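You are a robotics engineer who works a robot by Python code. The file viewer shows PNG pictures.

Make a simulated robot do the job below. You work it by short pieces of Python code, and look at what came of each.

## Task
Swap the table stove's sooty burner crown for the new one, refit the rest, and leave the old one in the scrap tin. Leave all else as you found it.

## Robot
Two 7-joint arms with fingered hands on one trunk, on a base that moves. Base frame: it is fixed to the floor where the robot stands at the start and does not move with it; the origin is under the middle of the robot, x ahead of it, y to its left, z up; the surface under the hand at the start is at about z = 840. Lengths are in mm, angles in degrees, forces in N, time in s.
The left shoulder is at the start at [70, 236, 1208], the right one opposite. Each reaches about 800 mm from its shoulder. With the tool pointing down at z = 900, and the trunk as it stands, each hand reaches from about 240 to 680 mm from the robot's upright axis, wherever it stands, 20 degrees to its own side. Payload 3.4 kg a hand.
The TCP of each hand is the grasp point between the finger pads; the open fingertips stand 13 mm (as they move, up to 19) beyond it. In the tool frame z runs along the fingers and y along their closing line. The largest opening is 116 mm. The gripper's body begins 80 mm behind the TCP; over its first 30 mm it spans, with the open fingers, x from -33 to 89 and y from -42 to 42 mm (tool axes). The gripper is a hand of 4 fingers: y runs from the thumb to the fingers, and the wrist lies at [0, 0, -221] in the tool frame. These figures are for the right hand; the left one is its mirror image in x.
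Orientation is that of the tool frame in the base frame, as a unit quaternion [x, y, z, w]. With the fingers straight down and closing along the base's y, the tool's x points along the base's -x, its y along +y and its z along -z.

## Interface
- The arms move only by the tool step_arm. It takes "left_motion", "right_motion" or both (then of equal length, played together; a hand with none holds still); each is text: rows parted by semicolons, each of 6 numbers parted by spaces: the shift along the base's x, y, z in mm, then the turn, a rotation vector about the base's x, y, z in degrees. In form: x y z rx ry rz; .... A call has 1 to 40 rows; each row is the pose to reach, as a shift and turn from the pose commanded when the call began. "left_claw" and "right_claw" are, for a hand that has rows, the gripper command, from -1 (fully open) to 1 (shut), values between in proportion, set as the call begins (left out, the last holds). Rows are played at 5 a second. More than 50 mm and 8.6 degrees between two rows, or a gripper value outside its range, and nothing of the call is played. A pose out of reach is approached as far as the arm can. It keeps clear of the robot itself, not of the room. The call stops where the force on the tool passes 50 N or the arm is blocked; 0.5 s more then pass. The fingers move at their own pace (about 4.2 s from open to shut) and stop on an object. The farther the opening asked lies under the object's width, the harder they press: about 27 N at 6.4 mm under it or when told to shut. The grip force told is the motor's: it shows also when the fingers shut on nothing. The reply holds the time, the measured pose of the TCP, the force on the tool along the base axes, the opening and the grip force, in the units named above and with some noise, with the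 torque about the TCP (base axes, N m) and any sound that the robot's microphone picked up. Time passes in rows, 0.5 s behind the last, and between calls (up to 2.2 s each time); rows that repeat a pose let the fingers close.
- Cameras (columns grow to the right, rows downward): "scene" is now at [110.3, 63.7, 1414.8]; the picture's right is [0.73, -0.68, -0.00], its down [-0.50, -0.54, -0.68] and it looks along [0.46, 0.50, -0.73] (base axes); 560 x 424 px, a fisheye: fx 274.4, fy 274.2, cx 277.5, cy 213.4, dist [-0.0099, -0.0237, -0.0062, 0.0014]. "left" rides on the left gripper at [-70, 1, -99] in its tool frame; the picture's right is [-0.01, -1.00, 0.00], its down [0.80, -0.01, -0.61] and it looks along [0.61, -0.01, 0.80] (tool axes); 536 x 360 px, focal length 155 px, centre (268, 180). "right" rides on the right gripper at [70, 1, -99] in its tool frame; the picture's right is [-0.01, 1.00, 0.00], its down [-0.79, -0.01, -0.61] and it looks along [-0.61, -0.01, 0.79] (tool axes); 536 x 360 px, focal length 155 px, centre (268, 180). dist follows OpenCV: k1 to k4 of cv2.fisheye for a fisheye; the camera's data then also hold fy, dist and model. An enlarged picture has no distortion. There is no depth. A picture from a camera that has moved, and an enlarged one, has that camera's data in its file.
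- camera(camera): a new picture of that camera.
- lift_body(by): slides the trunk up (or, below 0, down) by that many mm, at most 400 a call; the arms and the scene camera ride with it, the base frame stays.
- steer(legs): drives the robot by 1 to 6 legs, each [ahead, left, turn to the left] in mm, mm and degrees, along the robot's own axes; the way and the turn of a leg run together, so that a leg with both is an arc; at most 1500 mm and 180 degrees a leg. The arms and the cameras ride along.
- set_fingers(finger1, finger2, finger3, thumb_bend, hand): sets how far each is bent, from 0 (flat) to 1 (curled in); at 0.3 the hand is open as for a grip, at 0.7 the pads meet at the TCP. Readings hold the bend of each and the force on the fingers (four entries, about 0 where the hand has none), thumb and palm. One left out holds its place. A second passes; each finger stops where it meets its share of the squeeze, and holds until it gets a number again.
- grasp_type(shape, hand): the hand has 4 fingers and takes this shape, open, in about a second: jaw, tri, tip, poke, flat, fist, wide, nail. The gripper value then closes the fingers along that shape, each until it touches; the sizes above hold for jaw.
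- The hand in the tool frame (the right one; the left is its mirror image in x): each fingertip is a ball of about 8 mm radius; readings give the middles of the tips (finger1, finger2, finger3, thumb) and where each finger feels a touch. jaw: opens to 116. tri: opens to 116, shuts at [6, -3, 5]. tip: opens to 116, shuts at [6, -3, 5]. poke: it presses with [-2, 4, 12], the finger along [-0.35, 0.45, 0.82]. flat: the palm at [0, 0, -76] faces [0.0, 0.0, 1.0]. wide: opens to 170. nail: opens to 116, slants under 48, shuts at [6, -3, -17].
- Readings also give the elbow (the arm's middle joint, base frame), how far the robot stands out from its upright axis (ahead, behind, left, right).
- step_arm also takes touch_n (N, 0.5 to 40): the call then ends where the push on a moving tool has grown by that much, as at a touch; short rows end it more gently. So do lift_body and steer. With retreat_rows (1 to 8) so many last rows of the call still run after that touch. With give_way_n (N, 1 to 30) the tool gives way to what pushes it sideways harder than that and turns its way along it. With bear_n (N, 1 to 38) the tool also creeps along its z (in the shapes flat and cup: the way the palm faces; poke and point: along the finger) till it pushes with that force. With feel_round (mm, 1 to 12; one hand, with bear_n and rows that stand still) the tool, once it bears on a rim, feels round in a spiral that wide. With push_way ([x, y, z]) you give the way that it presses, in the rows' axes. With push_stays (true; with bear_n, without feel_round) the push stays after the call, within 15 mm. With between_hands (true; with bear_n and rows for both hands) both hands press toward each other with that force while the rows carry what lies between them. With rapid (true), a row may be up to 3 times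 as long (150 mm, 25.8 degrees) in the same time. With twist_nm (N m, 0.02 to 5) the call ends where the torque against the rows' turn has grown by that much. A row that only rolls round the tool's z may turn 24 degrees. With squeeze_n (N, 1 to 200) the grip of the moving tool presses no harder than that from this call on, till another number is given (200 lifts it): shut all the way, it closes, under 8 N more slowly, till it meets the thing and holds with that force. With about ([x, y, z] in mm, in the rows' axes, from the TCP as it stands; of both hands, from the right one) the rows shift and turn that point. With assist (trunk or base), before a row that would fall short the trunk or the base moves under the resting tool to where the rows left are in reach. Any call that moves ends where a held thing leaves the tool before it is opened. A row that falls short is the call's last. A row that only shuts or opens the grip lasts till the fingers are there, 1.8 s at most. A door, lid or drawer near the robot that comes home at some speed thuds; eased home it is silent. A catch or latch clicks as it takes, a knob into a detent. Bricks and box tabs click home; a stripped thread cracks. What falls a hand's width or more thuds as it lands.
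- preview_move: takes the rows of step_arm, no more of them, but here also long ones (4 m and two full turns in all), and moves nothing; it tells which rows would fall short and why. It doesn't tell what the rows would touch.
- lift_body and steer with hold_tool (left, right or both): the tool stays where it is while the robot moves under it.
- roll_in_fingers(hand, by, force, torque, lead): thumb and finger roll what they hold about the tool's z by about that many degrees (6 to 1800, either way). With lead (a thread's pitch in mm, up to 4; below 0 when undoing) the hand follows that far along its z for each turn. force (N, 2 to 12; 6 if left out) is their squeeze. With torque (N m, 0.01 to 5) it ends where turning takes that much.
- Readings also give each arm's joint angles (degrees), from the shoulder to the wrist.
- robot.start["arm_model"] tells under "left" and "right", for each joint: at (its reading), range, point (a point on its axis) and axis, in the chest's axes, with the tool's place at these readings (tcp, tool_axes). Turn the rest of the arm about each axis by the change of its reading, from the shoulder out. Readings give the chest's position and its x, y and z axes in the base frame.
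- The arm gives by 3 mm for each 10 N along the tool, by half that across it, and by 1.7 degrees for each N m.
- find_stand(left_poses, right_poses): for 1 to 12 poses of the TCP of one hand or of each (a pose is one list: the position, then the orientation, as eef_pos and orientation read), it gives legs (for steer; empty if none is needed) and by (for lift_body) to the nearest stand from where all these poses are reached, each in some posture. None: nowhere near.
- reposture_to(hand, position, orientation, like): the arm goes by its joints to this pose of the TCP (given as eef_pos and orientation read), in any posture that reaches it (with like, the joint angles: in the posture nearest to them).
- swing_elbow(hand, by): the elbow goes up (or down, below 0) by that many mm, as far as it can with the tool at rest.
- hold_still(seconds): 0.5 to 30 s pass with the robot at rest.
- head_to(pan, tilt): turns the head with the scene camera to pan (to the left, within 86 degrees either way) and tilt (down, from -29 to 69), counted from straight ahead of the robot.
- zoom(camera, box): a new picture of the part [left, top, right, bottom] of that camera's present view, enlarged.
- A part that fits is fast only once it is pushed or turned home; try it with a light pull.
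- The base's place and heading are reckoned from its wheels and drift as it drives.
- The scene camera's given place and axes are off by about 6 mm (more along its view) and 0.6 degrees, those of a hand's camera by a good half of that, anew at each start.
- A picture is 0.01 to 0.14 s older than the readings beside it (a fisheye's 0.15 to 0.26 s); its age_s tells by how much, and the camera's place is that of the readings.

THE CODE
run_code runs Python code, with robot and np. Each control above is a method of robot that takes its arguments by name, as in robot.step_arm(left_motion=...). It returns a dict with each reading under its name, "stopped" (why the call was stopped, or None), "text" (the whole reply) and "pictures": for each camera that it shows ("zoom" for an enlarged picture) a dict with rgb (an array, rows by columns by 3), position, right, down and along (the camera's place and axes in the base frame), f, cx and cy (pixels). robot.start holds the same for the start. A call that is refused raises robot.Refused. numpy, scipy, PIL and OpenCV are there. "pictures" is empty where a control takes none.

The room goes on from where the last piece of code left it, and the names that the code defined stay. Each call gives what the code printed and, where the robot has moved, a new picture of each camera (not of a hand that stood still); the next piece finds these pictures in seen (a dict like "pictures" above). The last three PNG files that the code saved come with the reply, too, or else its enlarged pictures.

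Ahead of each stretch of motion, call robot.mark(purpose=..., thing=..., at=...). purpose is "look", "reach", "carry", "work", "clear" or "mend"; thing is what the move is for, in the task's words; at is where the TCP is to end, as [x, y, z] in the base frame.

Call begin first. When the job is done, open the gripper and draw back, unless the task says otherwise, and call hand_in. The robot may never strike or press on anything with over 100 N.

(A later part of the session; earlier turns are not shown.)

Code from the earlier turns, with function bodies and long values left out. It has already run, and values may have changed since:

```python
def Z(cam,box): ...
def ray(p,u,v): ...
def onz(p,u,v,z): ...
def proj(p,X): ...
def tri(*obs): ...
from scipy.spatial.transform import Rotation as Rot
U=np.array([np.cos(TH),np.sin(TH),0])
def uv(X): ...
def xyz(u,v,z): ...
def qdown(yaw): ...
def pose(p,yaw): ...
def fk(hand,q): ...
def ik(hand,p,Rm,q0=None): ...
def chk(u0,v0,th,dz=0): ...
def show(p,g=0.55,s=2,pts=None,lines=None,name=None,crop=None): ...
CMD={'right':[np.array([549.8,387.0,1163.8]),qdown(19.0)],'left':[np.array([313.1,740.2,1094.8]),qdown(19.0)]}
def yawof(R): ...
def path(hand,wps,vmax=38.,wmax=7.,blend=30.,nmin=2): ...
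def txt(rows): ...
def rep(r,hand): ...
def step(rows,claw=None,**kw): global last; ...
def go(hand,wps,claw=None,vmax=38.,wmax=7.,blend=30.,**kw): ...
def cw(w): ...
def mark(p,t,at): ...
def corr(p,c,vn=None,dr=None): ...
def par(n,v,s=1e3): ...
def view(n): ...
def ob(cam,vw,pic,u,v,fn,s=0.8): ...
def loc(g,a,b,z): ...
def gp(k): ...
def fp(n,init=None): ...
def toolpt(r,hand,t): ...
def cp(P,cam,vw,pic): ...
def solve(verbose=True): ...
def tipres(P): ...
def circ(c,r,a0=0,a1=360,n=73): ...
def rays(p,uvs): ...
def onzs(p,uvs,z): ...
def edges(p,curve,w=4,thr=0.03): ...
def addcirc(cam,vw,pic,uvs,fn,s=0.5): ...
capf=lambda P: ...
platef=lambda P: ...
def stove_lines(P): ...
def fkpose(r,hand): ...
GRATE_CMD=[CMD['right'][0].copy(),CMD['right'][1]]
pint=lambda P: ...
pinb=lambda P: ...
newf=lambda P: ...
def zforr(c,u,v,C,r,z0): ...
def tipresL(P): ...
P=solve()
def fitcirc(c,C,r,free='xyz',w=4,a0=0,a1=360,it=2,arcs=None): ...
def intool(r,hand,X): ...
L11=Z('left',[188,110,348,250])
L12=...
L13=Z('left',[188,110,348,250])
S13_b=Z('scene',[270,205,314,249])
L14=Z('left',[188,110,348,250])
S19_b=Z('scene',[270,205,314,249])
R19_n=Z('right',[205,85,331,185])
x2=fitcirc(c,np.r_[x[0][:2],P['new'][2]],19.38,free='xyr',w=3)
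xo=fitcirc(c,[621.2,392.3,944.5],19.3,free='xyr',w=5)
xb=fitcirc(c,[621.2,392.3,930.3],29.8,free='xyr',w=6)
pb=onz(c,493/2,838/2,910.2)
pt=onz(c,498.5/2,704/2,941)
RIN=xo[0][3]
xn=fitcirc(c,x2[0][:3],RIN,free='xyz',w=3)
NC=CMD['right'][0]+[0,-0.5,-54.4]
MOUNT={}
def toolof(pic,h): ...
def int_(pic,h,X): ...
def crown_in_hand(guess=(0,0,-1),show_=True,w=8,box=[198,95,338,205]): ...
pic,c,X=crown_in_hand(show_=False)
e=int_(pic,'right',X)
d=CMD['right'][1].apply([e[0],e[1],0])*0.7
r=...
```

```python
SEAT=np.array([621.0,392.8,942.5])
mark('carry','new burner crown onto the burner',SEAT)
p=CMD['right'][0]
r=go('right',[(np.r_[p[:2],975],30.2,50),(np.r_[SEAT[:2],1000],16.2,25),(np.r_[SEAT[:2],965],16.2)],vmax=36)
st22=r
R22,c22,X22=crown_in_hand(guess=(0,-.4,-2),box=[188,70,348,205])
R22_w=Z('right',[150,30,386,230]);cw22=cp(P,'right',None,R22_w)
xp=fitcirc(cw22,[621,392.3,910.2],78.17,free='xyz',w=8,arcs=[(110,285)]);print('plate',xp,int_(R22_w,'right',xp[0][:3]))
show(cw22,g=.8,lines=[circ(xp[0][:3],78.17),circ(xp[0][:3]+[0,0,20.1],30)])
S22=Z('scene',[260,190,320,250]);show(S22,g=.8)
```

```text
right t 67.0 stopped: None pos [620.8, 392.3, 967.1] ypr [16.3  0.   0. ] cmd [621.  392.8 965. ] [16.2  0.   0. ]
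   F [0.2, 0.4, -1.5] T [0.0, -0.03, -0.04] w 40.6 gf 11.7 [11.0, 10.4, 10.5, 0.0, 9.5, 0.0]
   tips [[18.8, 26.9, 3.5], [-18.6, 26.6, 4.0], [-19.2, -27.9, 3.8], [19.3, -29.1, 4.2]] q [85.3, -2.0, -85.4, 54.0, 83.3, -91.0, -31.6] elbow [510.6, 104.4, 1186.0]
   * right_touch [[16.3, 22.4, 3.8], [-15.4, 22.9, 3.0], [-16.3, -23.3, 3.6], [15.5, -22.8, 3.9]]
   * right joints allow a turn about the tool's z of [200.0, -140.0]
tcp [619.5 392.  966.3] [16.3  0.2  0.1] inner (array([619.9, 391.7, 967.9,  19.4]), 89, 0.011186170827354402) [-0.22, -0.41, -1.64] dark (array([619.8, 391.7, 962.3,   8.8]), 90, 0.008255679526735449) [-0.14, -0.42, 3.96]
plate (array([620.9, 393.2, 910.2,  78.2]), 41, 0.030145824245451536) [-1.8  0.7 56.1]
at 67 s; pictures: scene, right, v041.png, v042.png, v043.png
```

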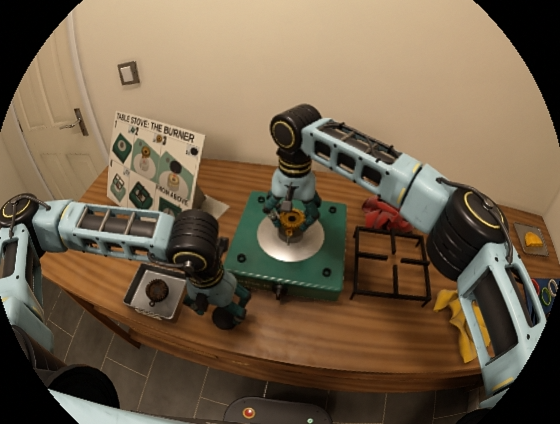

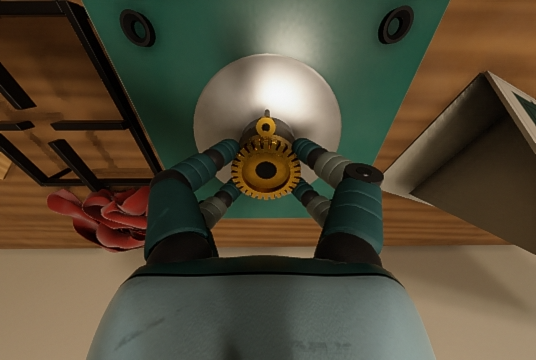

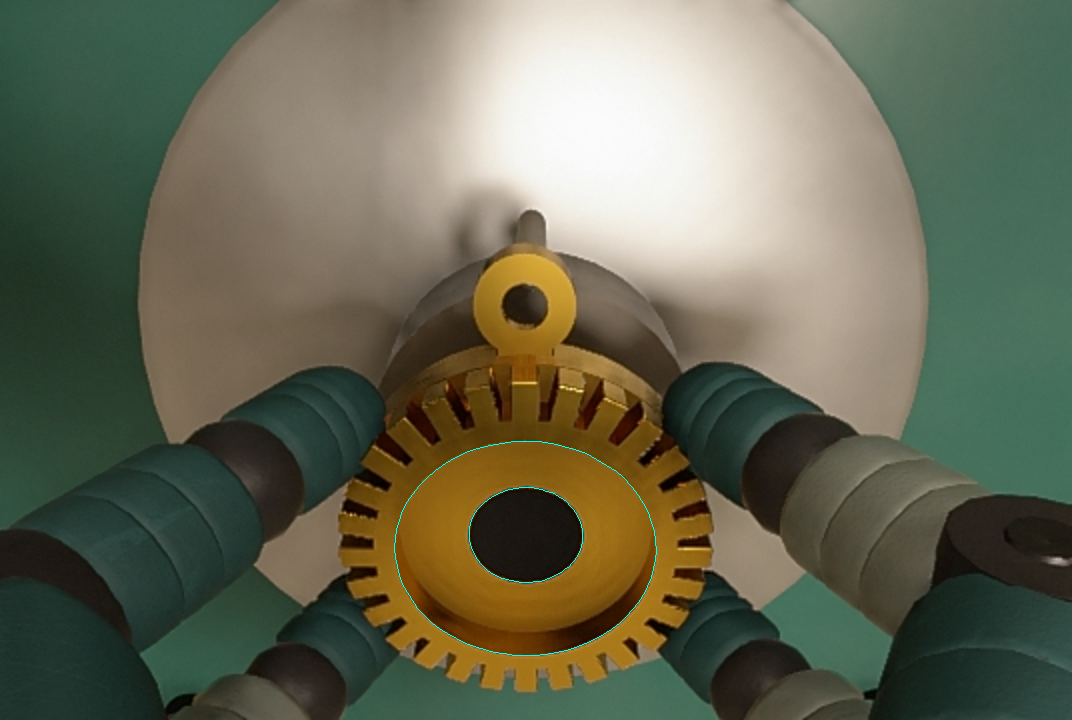

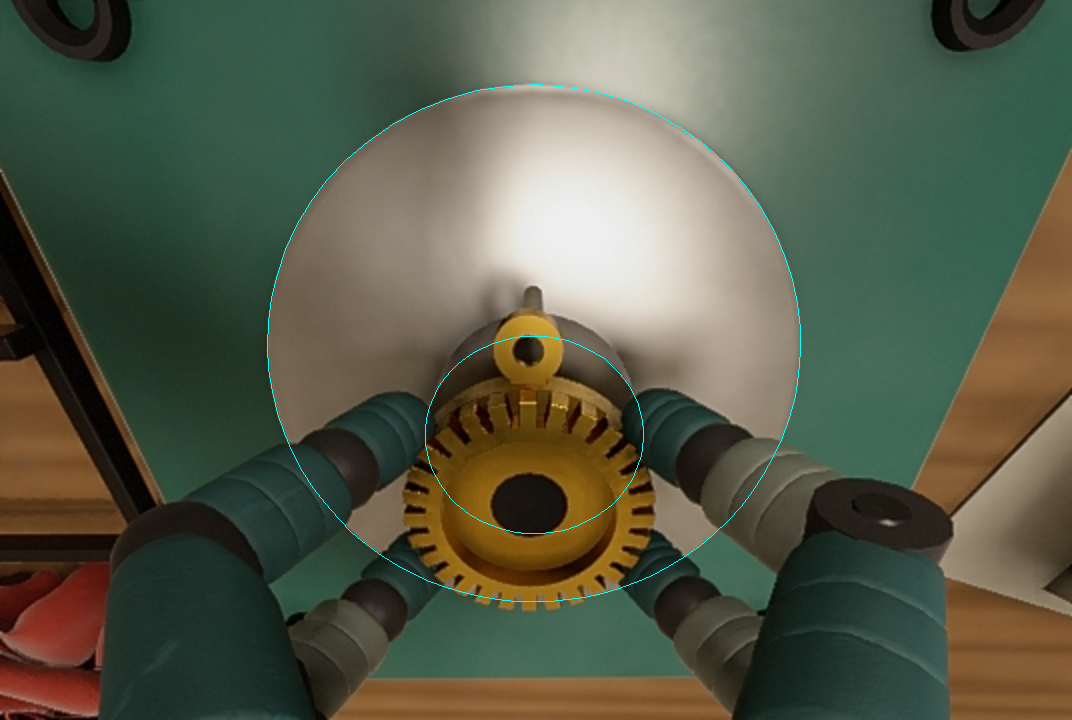

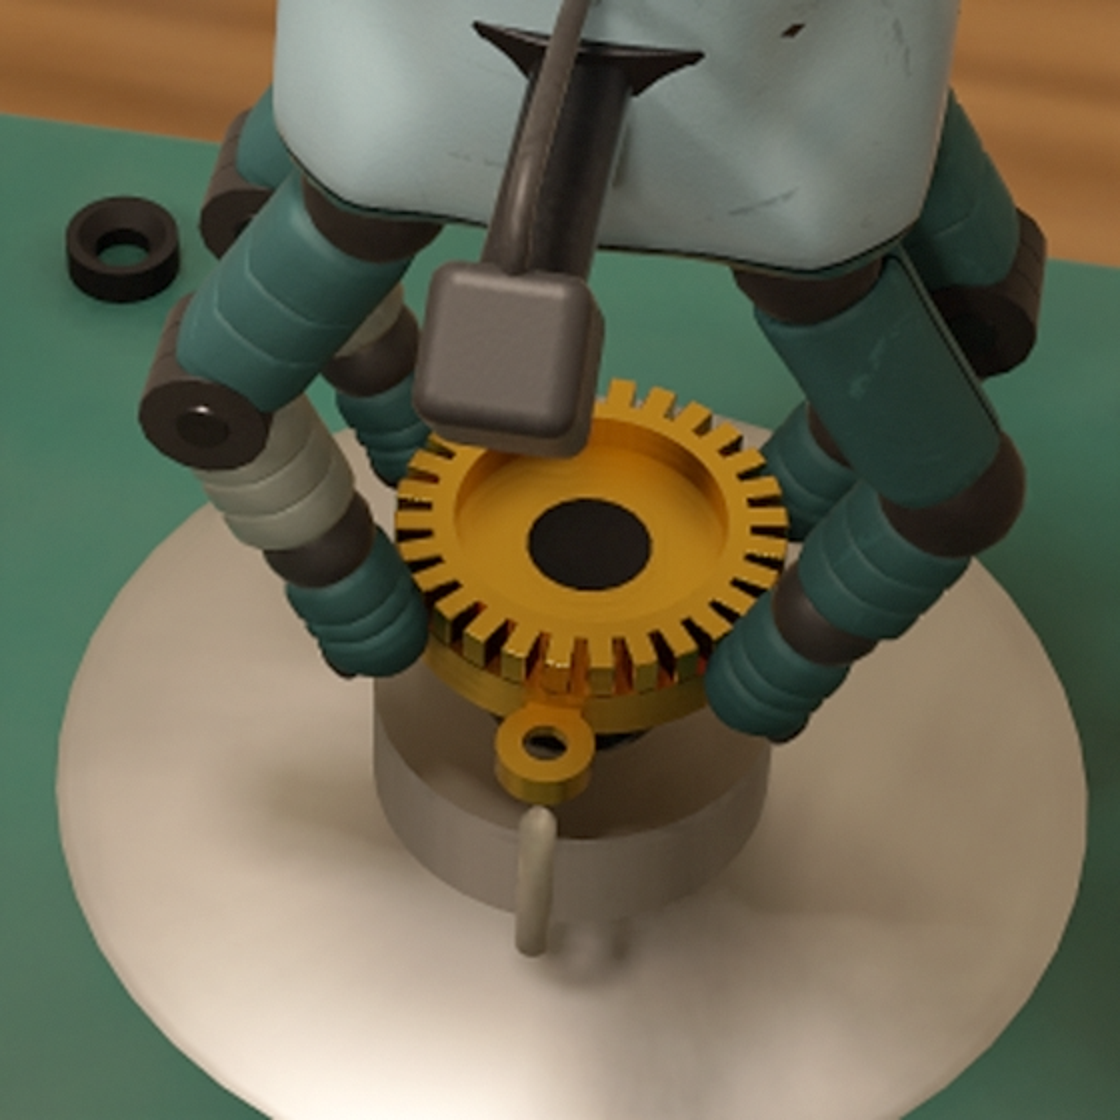

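```python
lug=onz(c22,524.5/2,305/2,X22[2]-9);pinb_=onz(c22,531.5/2,223/2,910.2);print('lug',lug,'pin',pinb_,pinb_-lug)
cs=cp(P,'scene',None,S22)
a=fitcirc(cs,X22-[0,0,5.6],8.8,free='xy',w=8);b=fitcirc(cs,[621,392.3,910.2],78.17,free='xy',w=6,arcs=[(100,290)]);print(a,b)
print(onz(cs,546/2,740/2,X22[2]-9),onz(cs,540/2,814/2,941))
mark('work','new burner crown onto the burner',SEAT)
r=step({'right':[[0.6,0.9,-3,0,0,0],[0.9,1.3,-6.5,0,0,0],[0.9,1.3,-9,0,0,0],[0.9,1.3,-10.5,0,0,0]]},touch_n=3)
st23=r
R23,c23,X23=crown_in_hand(guess=(0,-.4,-2),box=[188,70,348,205],show_=False)
R23_w=Z('right',[150,30,386,230]);cw_=cp(P,'right',None,R23_w)
xp=fitcirc(cw_,[621,392.3,910.2],78.17,free='xyz',w=8,arcs=[(120,275)]);print('plate',xp,xp[0][:3]-X23)
R23_l=Z('right',[240,102,294,152]);show(R23_l,g=.8)
S23=Z('scene',[270,205,314,249]);show(S23,g=.8)
```

```text
lug [586.4 382.4 958.9] pin [587.5 383.6 910.2] [  1.2   1.2 -48.7]
(array([619.9, 390.9, 962.3,   8.8]), 90, 0.0016545441324344878) (array([621.1, 392.3, 910.2,  78.2]), 30, 0.002938765978576896)
[587.2 381.8 958.9] [588.1 382.5 941. ]
right t 68.2 stopped: None pos [621.2, 393.7, 955.8] ypr [16.3  0.1  0. ] cmd [621.9 394.1 954.5] [16.2  0.   0. ]
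   F [-0.4, 0.7, -1.2] T [0.02, -0.04, -0.01] w 40.6 gf 11.9 [11.3, 10.1, 10.6, 0.0, 9.7, 0.0]
   tips [[18.8, 26.9, 3.5], [-18.6, 26.6, 4.0], [-19.2, -27.9, 3.8], [19.3, -29.1, 4.2]] q [84.3, -2.8, -85.8, 52.6, 82.7, -90.1, -32.3] elbow [506.8, 109.1, 1180.5]
   * right_touch [[16.5, 23.0, 5.1], [-14.4, 23.0, 2.0], [-15.8, -24.1, 4.5], [15.8, -22.7, 3.7]]
   * right joints allow a turn about the tool's z of [200.0, -140.0]
tcp [621.1 392.6 955.1] [16.3  0.1  0.1] inner (array([621.4, 392.2, 956.8,  19.4]), 89, 0.0057986113422714425) [-0.21, -0.48, -1.71] dark (array([621.3, 392.2, 951.2,   8.8]), 90, 0.009314938209679546) [-0.14, -0.46, 3.89]
plate (array([621.7, 391.8, 909.1,  78.2]), 36, 0.0190402953798241) [  0.3  -0.4 -47.6]
at 68 s; pictures: scene, right, v044.png, v045.png
```

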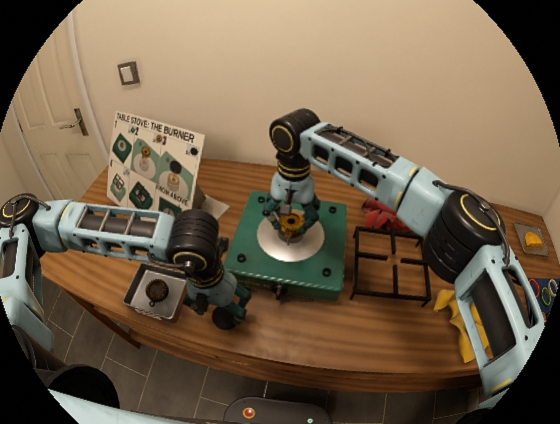

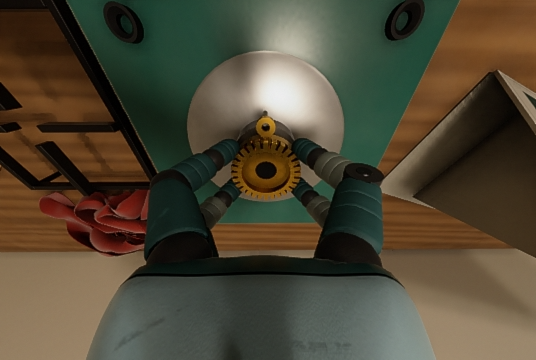

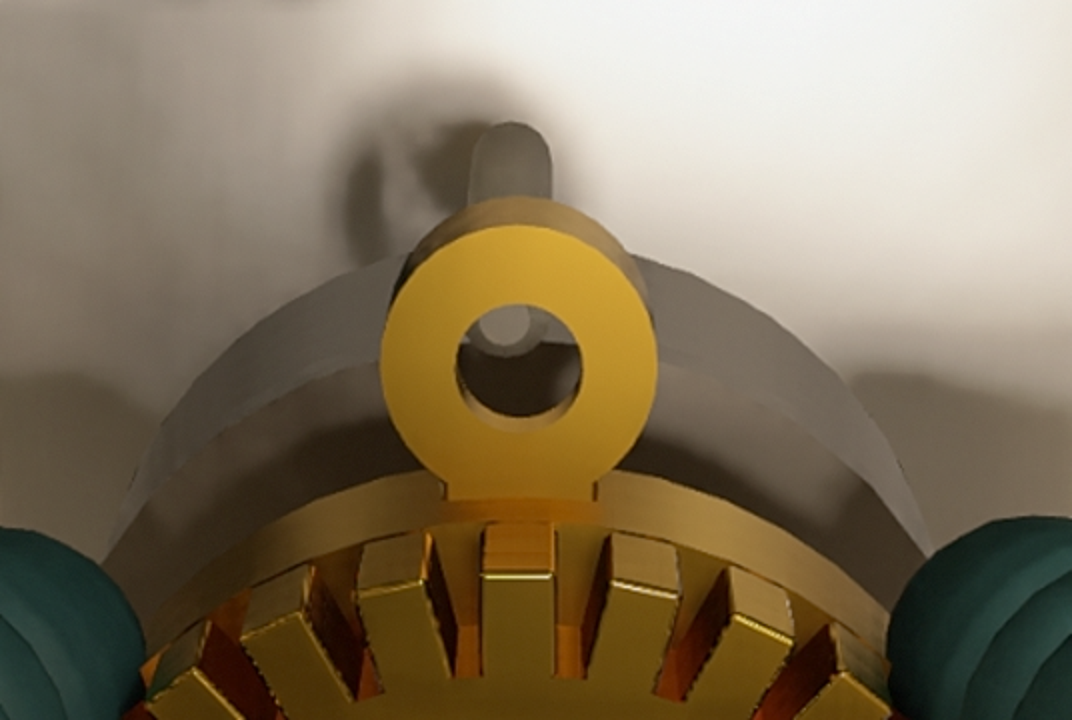

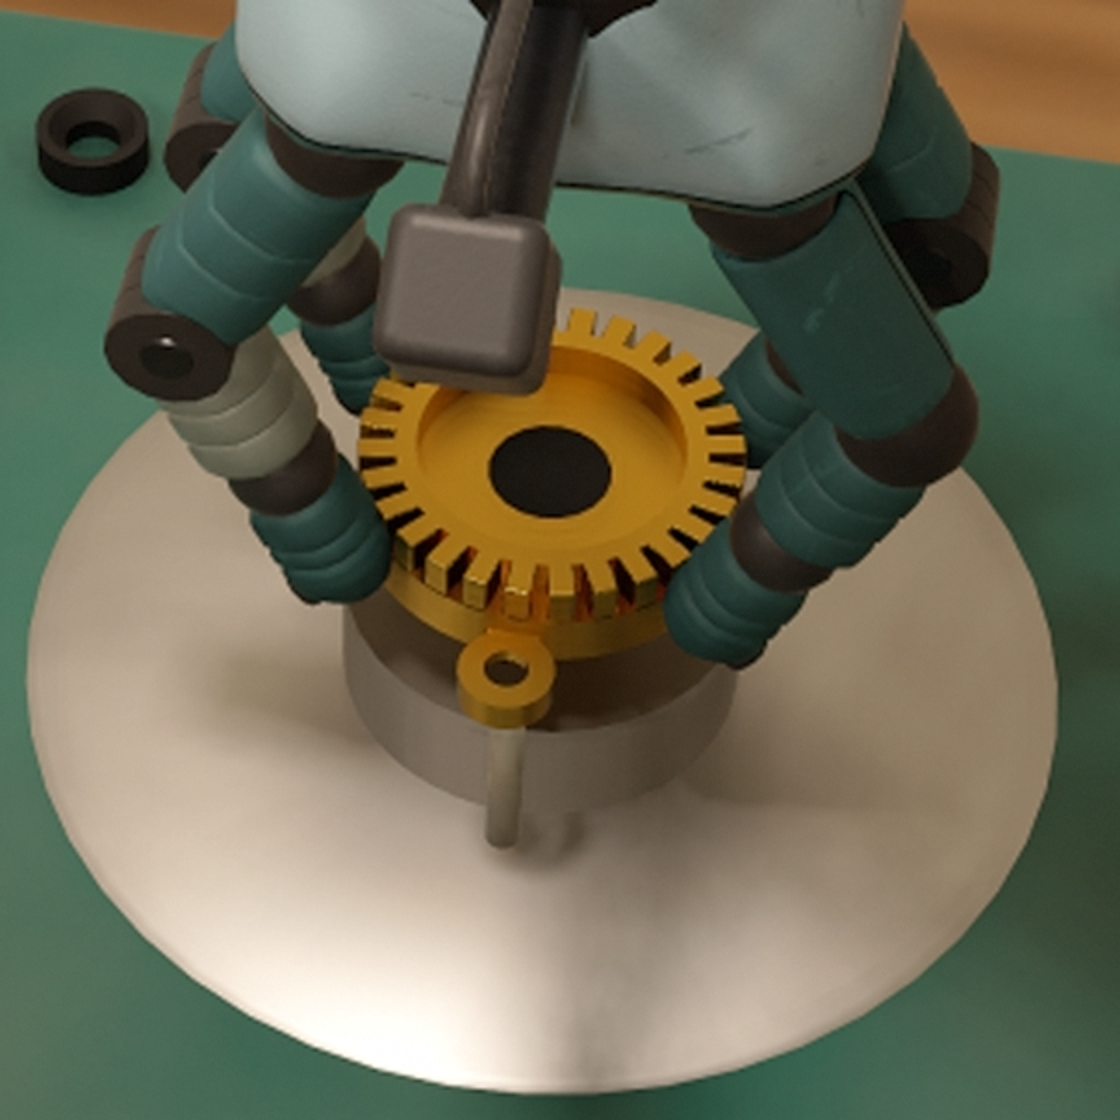

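```python
c=cp(P,'right',None,R23_l);d=onz(c,504/2,323/2,X23[2]-16.2)-onz(c,519/2,368/2,X23[2]-9);print(d)
pre=CMD['right'][0].copy()
r=step({'right':[[0.2,-0.6,-z,0,0,0] for z in (1,3,5.5,8,10,11.5,12.7,13.7,14.7,15.7,16.7,17.7)]},touch_n=5)
CMD['right']=[np.r_[pre[:2]+[.2,-.6],CMD['right'][0][2]],qdown(16.2)]
st24=r
R24,c24,X24=crown_in_hand(guess=(0,-.4,-2),box=[188,70,348,205],show_=False)
R24_w=Z('right',[150,30,386,230]);cw_=cp(P,'right',None,R24_w)
xp=fitcirc(cw_,[621,392.3,910.2],78.17,free='xyz',w=8,arcs=[(120,275)]);print('plate',xp,xp[0][:3]-X24)
R24_l=Z('right',[240,102,294,152]);show(R24_l,g=.8)
S24=Z('scene',[270,205,314,249]);show(S24,g=.8)
```

```text
[ 0.3 -0.8 -7.2]
right t 71.2 stopped: stopped in row 12 (right hand): the force on the tool changed by as much as was asked; the commanded pose now lies on the row's line, as far along as the tool got pos [620.9, 393.8, 942.6] ypr [16.3  0.  -0.1] cmd [620.9 393.8 942.6] [16.3  0.  -0.1]
   F [-1.5, -0.4, -0.1] T [-0.05, 0.01, 0.0] w 40.6 gf 12.1 [11.5, 11.0, 10.6, 0.0, 10.2, 0.0]
   tips [[18.8, 26.9, 3.5], [-18.6, 26.6, 4.0], [-19.3, -28.4, 5.3], [19.3, -29.1, 4.2]] q [82.9, -2.9, -86.2, 51.9, 81.8, -88.9, -32.7] elbow [507.7, 107.4, 1173.6]
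   * right_touch [[16.2, 23.1, 3.7], [-15.0, 23.1, 3.3], [-15.8, -22.7, 3.7], [15.9, -22.0, 3.6]]
   * right joints allow a turn about the tool's z of [210.0, -140.0]
   * stopped in row 12 (right hand) the force on the tool changed by as much as was asked; the commanded pose now lies on the row's line, as far along as the tool got
tcp [621.7 391.7 943. ] [16.3  0.1  0. ] inner (array([621.9, 391.3, 944.8,  19.4]), 89, 0.007905519756793211) [-0.12, -0.47, -1.84] dark (array([621.9, 391.3, 939.2,   8.8]), 90, 0.06631619070209283) [-0.04, -0.46, 3.76]
plate (array([621.7, 391.8, 910.5,  78.2]), 36, 0.019008323170808694) [ -0.2   0.5 -34.3]
at 71 s; pictures: scene, right, v046.png, v047.png
```

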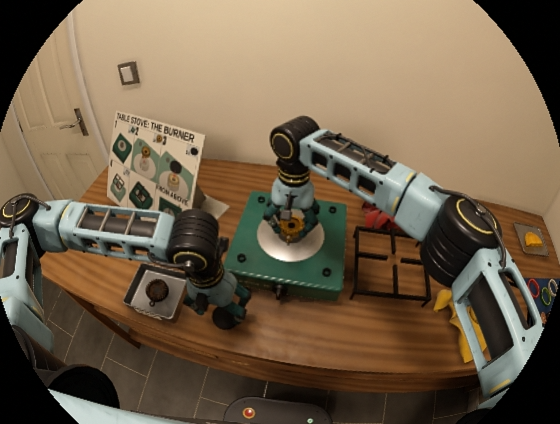

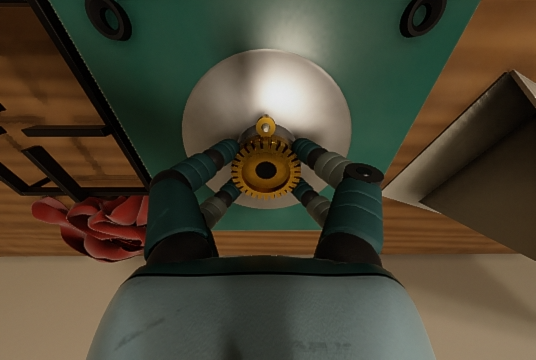

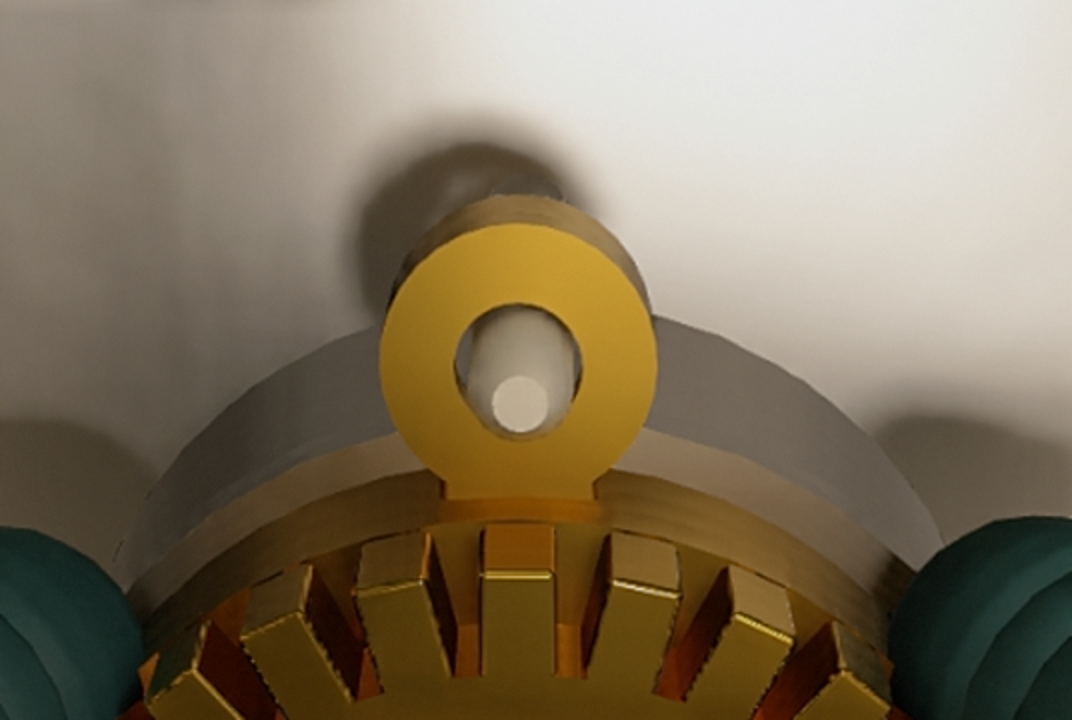

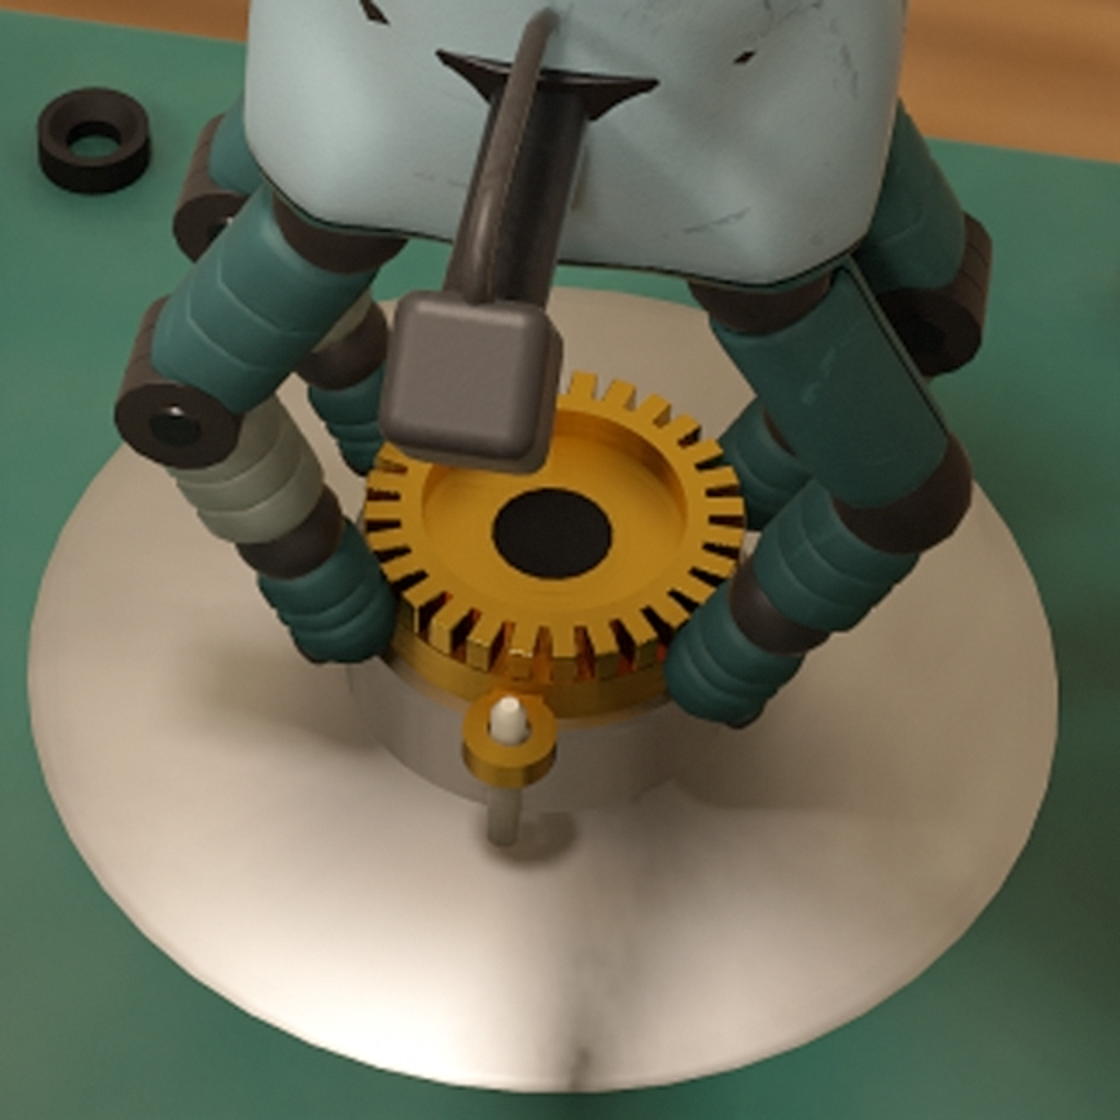

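```python
H=GRATE_CMD[0]+[0,0,48]
mark('clear','new burner crown',H)
r=step({'right':[[0,0,0,0,0,0]]},{'right':cw(60)})
p=CMD['right'][0]
r=go('right',[(np.r_[p[:2],995],16.2,25),(np.r_[H[:2],980],58,35),(H,60.9)],claw=cw(72),vmax=36)
st25=r
S25=Z('scene',[270,205,314,249]);show(S25,g=.8)
cs=cp(P,'scene',None,S25)
print(fitcirc(cs,[621.2,392.3,944.5],RIN,free='xyr',w=5),fitcirc(cs,[621.2,392.3,910.2],78.17,free='xyr',w=6))
def cap_in_hand(pic,z=None,w=8,arcs=None):
    c=cp(P,'left',None,pic);p,R=toolof(pic,'left')
    g=p+R.apply([0,0,1.5 if z is None else z])
    x=fitcirc(c,g,P['cap'][3],free='xy',w=w,arcs=arcs);x=fitcirc(c,x[0][:3],P['cap'][3],free='xyz',w=3,arcs=arcs)
    print('tcp',p,'cap',x,np.round(int_(pic,'left',x[0][:3]),2).tolist());return c,x[0][:3]
for q in (L11,L12,L13,L14): cap_in_hand(q,w=4)
L25=Z('left',[205,85,331,185]);c,X=cap_in_hand(L25,z=44.5);show(c,lines=[circ(X,P['cap'][3])])
```

```text
right t 72.3 stopped: None pos [621.6, 392.7, 942.3] ypr [16.3  0.   0. ] cmd [622.1 393.5 942.6] [16.2  0.   0. ]
   F [-0.2, 0.4, -0.9] T [-0.02, 0.02, 0.02] w 60.4 gf 0.2 [0.0, 0.0, 0.0, 0.0, 0.0, 0.0]
   tips [[18.9, 38.4, 4.5], [-18.8, 37.4, 4.3], [-19.6, -38.0, 5.2], [19.0, -39.6, 4.6]] q [82.8, -2.7, -86.2, 52.4, 81.7, -88.8, -32.4] elbow [509.7, 105.9, 1174.6]
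   * left_mean force [-0.11, -0.12, 0.06]
   * right_mean force [0.01, 0.01, 0.24]
   * right joints allow a turn about the tool's z of [210.0, -140.0]
right t 75.9 stopped: None pos [673.4, 142.9, 939.0] ypr [60.9 -0.1 -0.1] cmd [675.1 142.7 940.1] [60.9  0.   0. ]
   F [-0.8, -0.6, 0.1] T [-0.02, 0.0, 0.02] w 72.6 gf 0.1 [0.0, 0.0, 0.1, 0.2, 0.1, 0.0]
   tips [[18.9, 44.5, 5.3], [-18.9, 44.9, 5.1], [-18.5, -44.5, 5.0], [19.5, -43.7, 5.5]] q [79.8, 46.7, -84.3, 93.3, 82.8, -88.5, -85.5] elbow [519.2, -122.9, 1170.3]
   * right joints allow a turn about the tool's z of [260.0, -80.0]
(array([621.1, 392. , 944.5,  19.4]), 68, 0.01831517091091328) (array([620.8, 392.5, 910.2,  78.1]), 90, 0.013378174588872582)
tcp [623.  390.8 955.4] cap (array([622.4, 390.2, 954.3,  29.5]), 78, 0.009707816276144143) [0.7, -0.42, 1.1]
tcp [624.  390.7 989.5] cap (array([623.4, 390. , 988.2,  29.5]), 80, 0.007089504173150019) [0.78, -0.46, 1.27]
tcp [393.1 434.8 855.8] cap (array([392.6, 434.2, 855.1,  29.5]), 75, 0.0616136747821443) [0.59, -0.43, 0.68]
tcp [393.8 433.7 853.2] cap (array([393.4, 433.1, 852.5,  29.5]), 90, 0.01374504572421209) [0.63, -0.53, 0.66]
tcp [393.1 436.2 896.7] cap (array([392.8, 433.8, 851.7,  29.5]), 90, 0.00783433361428365) [0.88, -2.24, 45.02]
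at 76 s; pictures: scene, right, v048.png, v049.png
```

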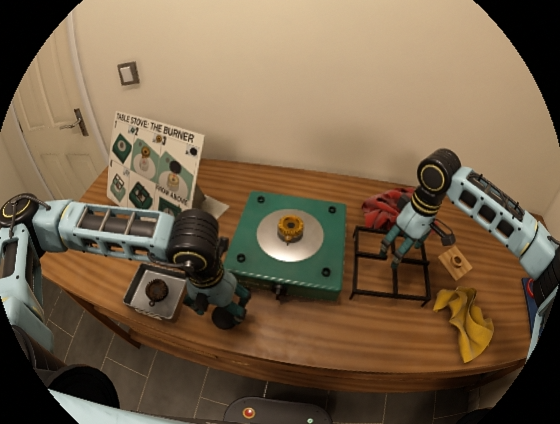

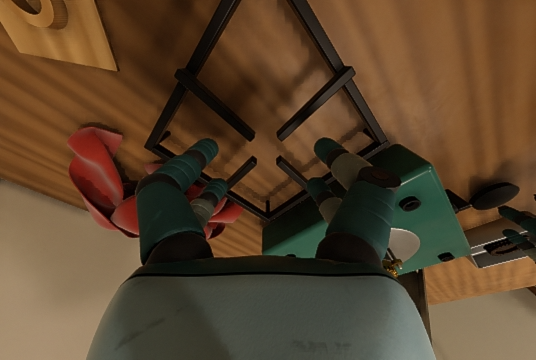

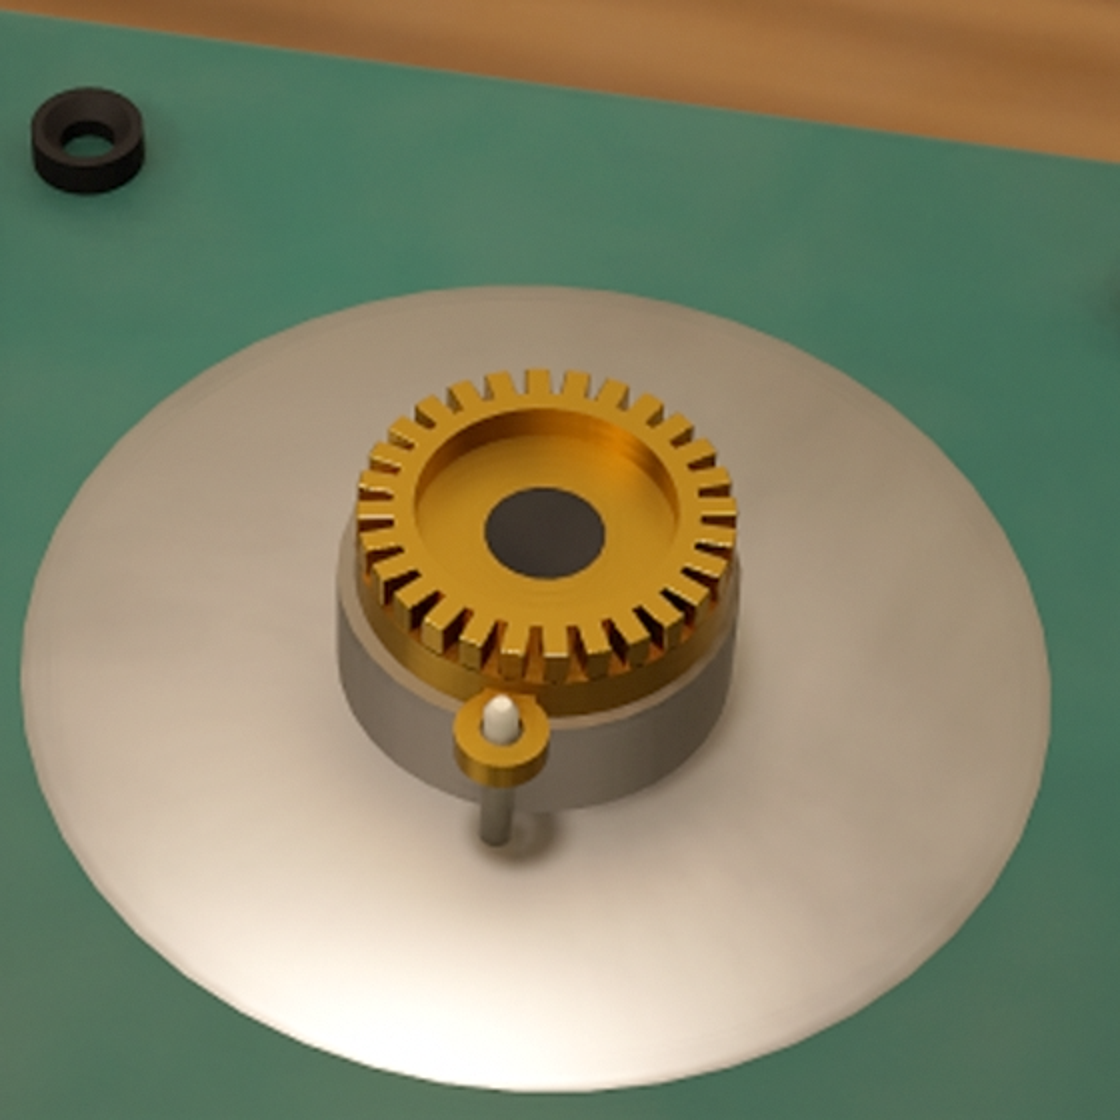

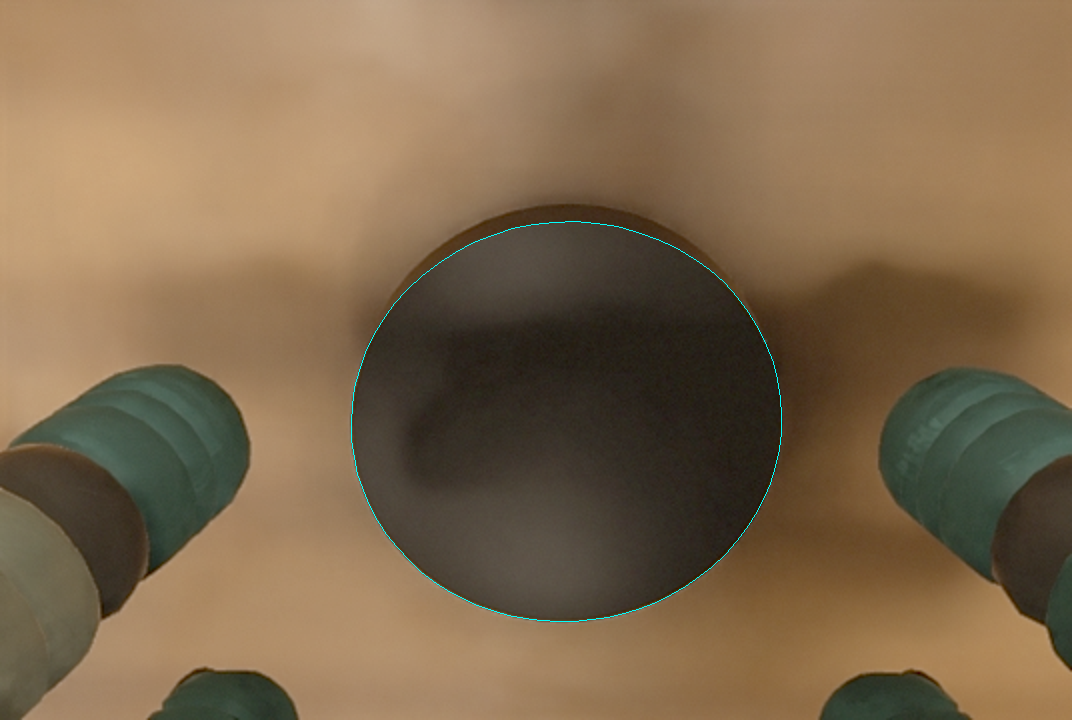

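```python
tgt=CMD['left'][0]+CMD['left'][1].apply([0.2,-1.3,43.0])
mark('reach','burner cap',tgt)
r=go('left',[(tgt,16.2)],claw=cw(57),vmax=16)
L26=Z('left',[188,110,348,250]);c,X=cap_in_hand(L26);e=int_(L26,'left',X)-[0.6,-0.5,1.2];print(e)
if np.linalg.norm(e)<2.2 and not r['stopped']:
    d=CMD['left'][1].apply(e*0.8)
    r=step({'left':[[*d,0,0,0]]*4},{'left':cw(38)},squeeze_n=10)
    L26=Z('left',[188,110,348,250]);c,X=cap_in_hand(L26,w=4)
st26=r
show(c,lines=[circ(X,P['cap'][3])])
```

```text
left t 77.2 stopped: None pos [392.8, 435.7, 854.0] ypr [16.2 -0.   0.1] cmd [394.3 435.4 853.2] [16.2  0.   0. ]
   F [0.4, 0.2, 0.5] T [0.02, -0.04, 0.0] w 56.3 gf 0.1 [0.0, 0.0, 0.1, 0.0, 0.0, 0.0]
   tips [[-19.8, 35.8, 4.6], [19.1, 37.1, 3.9], [18.8, -36.2, 3.8], [-18.4, -37.3, 4.3]] q [79.3, 51.8, -106.0, 127.4, -110.6, 75.1, -13.5] elbow [223.3, 674.7, 1164.7]
   * left joints allow a turn about the tool's z of [160.0, -190.0]
tcp [395.9 435.2 853.2] cap (array([395.2, 433.5, 851.8,  29.5]), 86, 0.015917675065939108) [1.17, -1.39, 1.42]
[ 0.6 -0.9  0.2]
left t 79.0 stopped: None pos [391.7, 435.3, 853.8] ypr [16.2 -0.   0.1] cmd [394.1 434.6 853. ] [16.2  0.   0. ]
   F [-0.2, 0.7, 0.1] T [0.03, 0.06, -0.01] w 43.8 gf 9.8 [8.7, 8.2, 7.7, 0.0, 7.7, 0.0]
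   tips [[-18.5, 30.8, 4.4], [19.4, 29.0, 4.8], [18.6, -29.1, 4.2], [-19.9, -28.7, 4.0]] q [79.2, 51.7, -106.0, 127.6, -110.9, 75.1, -13.2] elbow [223.3, 674.7, 1164.7]
   * left_mean force [0.13, 0.28, -0.18]
   * left_touch [[-16.5, 25.3, 5.1], [15.4, 24.3, 4.8], [15.7, -23.8, 4.2], [-15.9, -24.3, 4.2]]
   * right_mean force [0.22, -0.32, 0.27]
   * left joints allow a turn about the tool's z of [160.0, -190.0]
tcp [393.9 434.4 854.1] cap (array([394.2, 433.4, 853.1,  29.5]), 80, 0.0019244339645254627) [-0.02, -1.04, 0.91]
at 79 s; pictures: scene, left, v050.png
```

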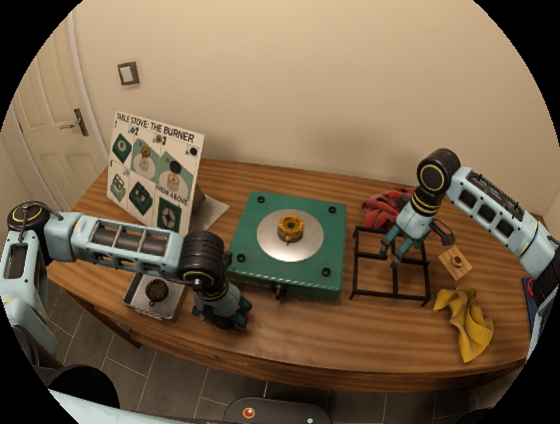

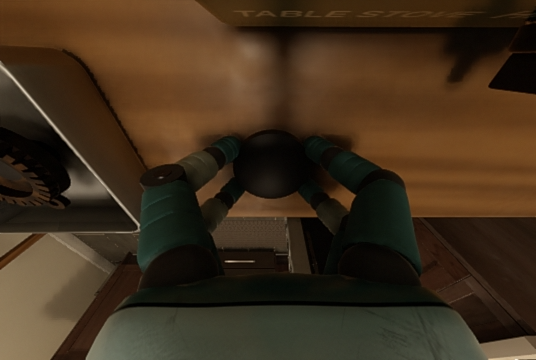

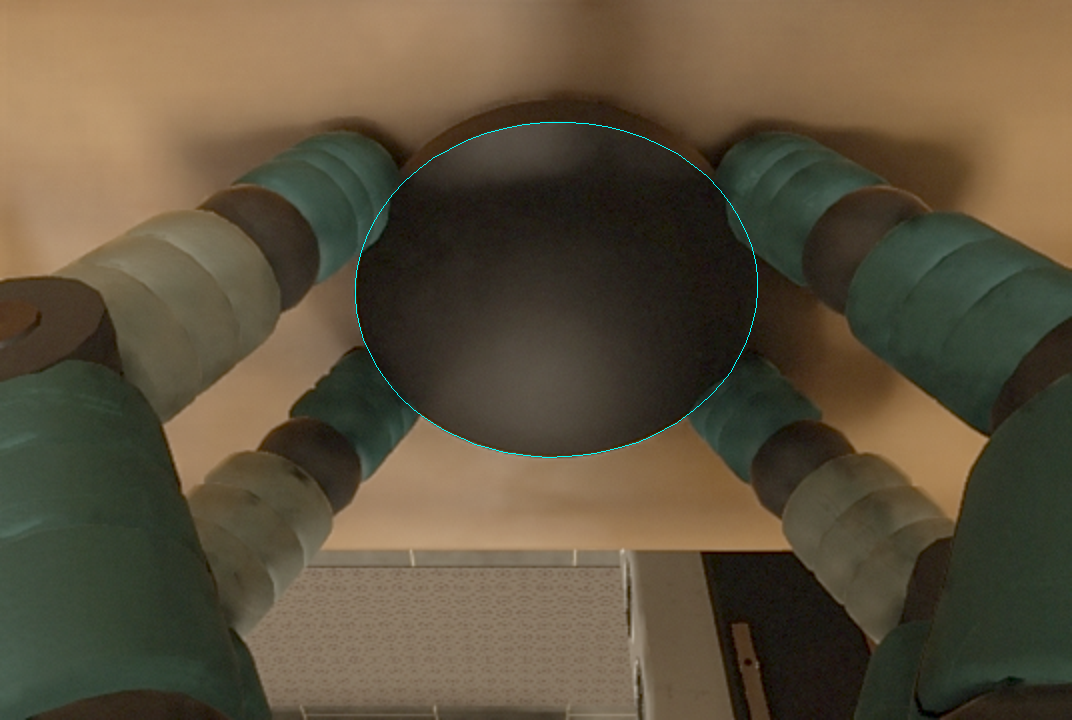

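```python
CS=np.array([622.0,393.7,953.5])
mark('carry','burner cap onto the new crown',CS)
p=CMD['left'][0]
r=go('left',[(np.r_[p[:2],985]+5*U,16.2,60),(np.r_[CS[:2],995],16.2,22),(np.r_[CS[:2],965],16.2)],vmax=34)
st27=r
def cap_check():
    pic=Z('left',[188,110,348,250]);c,X=cap_in_hand(pic,z=1,w=4)
    pw=Z('left',[150,25,386,235]);cw_=cp(P,'left',None,pw)
    xp=fitcirc(cw_,[621,392.3,910.2],78.17,free='xyz',w=8,arcs=[(-60,92)]);print('plate',xp,'plate-cap',xp[0][:3]-X)
    show(cw_,lines=[circ(X,P['cap'][3]),circ(xp[0][:3],78.17)])
    ps=Z('scene',[270,205,314,249]);cs=cp(P,'scene',None,ps)
    b=fitcirc(cs,[621,392.3,910.2],78.17,free='xy',w=8,arcs=[(110,280)])
    a=fitcirc(cs,b[0][:3]+X-xp[0][:3],P['cap'][3],free='xy',w=4);print('scene: cap',a,'plate',b,'plate-cap',b[0][:3]-a[0][:3])
    show(cs,lines=[circ(a[0][:3],a[0][3])])
    return xp[0][:3]-X,b[0][:3]-a[0][:3]
d1,d2=cap_check()
```

```text
left t 82.8 stopped: None pos [619.9, 393.2, 968.0] ypr [16.2 -0.   0.1] cmd [622.  393.7 965. ] [16.2  0.   0. ]
   F [-0.3, 0.0, -1.9] T [0.02, 0.03, 0.02] w 43.8 gf 10.0 [8.1, 8.1, 8.1, 0.0, 7.7, 0.1]
   tips [[-18.5, 30.8, 4.4], [18.4, 29.0, 3.7], [18.6, -29.1, 4.2], [-19.9, -28.7, 4.0]] q [89.2, 13.9, -92.3, 69.8, -89.9, 87.3, -36.9] elbow [357.6, 553.2, 1203.7]
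   * left_touch [[-15.9, 23.9, 4.7], [16.2, 24.0, 4.3], [16.0, -23.4, 4.6], [-16.1, -24.1, 3.5]]
   * left joints allow a turn about the tool's z of [130.0, -210.0]
tcp [621.3 391.9 967.9] cap (array([621.5, 390.8, 966.8,  29.5]), 80, 0.061135967684933235) [0.05, -1.04, 1.08]
plate (array([620.8, 390.5, 912.8,  78.2]), 32, 0.06823011518900302) plate-cap [ -0.7  -0.3 -54. ]
scene: cap (array([621.2, 392. , 964.2,  29.5]), 51, 0.25754137654798726) plate (array([621. , 392.5, 910.2,  78.2]), 42, 0.07130438902098035) plate-cap [ -0.2   0.5 -54. ]
at 83 s; pictures: scene, left, v051.png, v052.png
```

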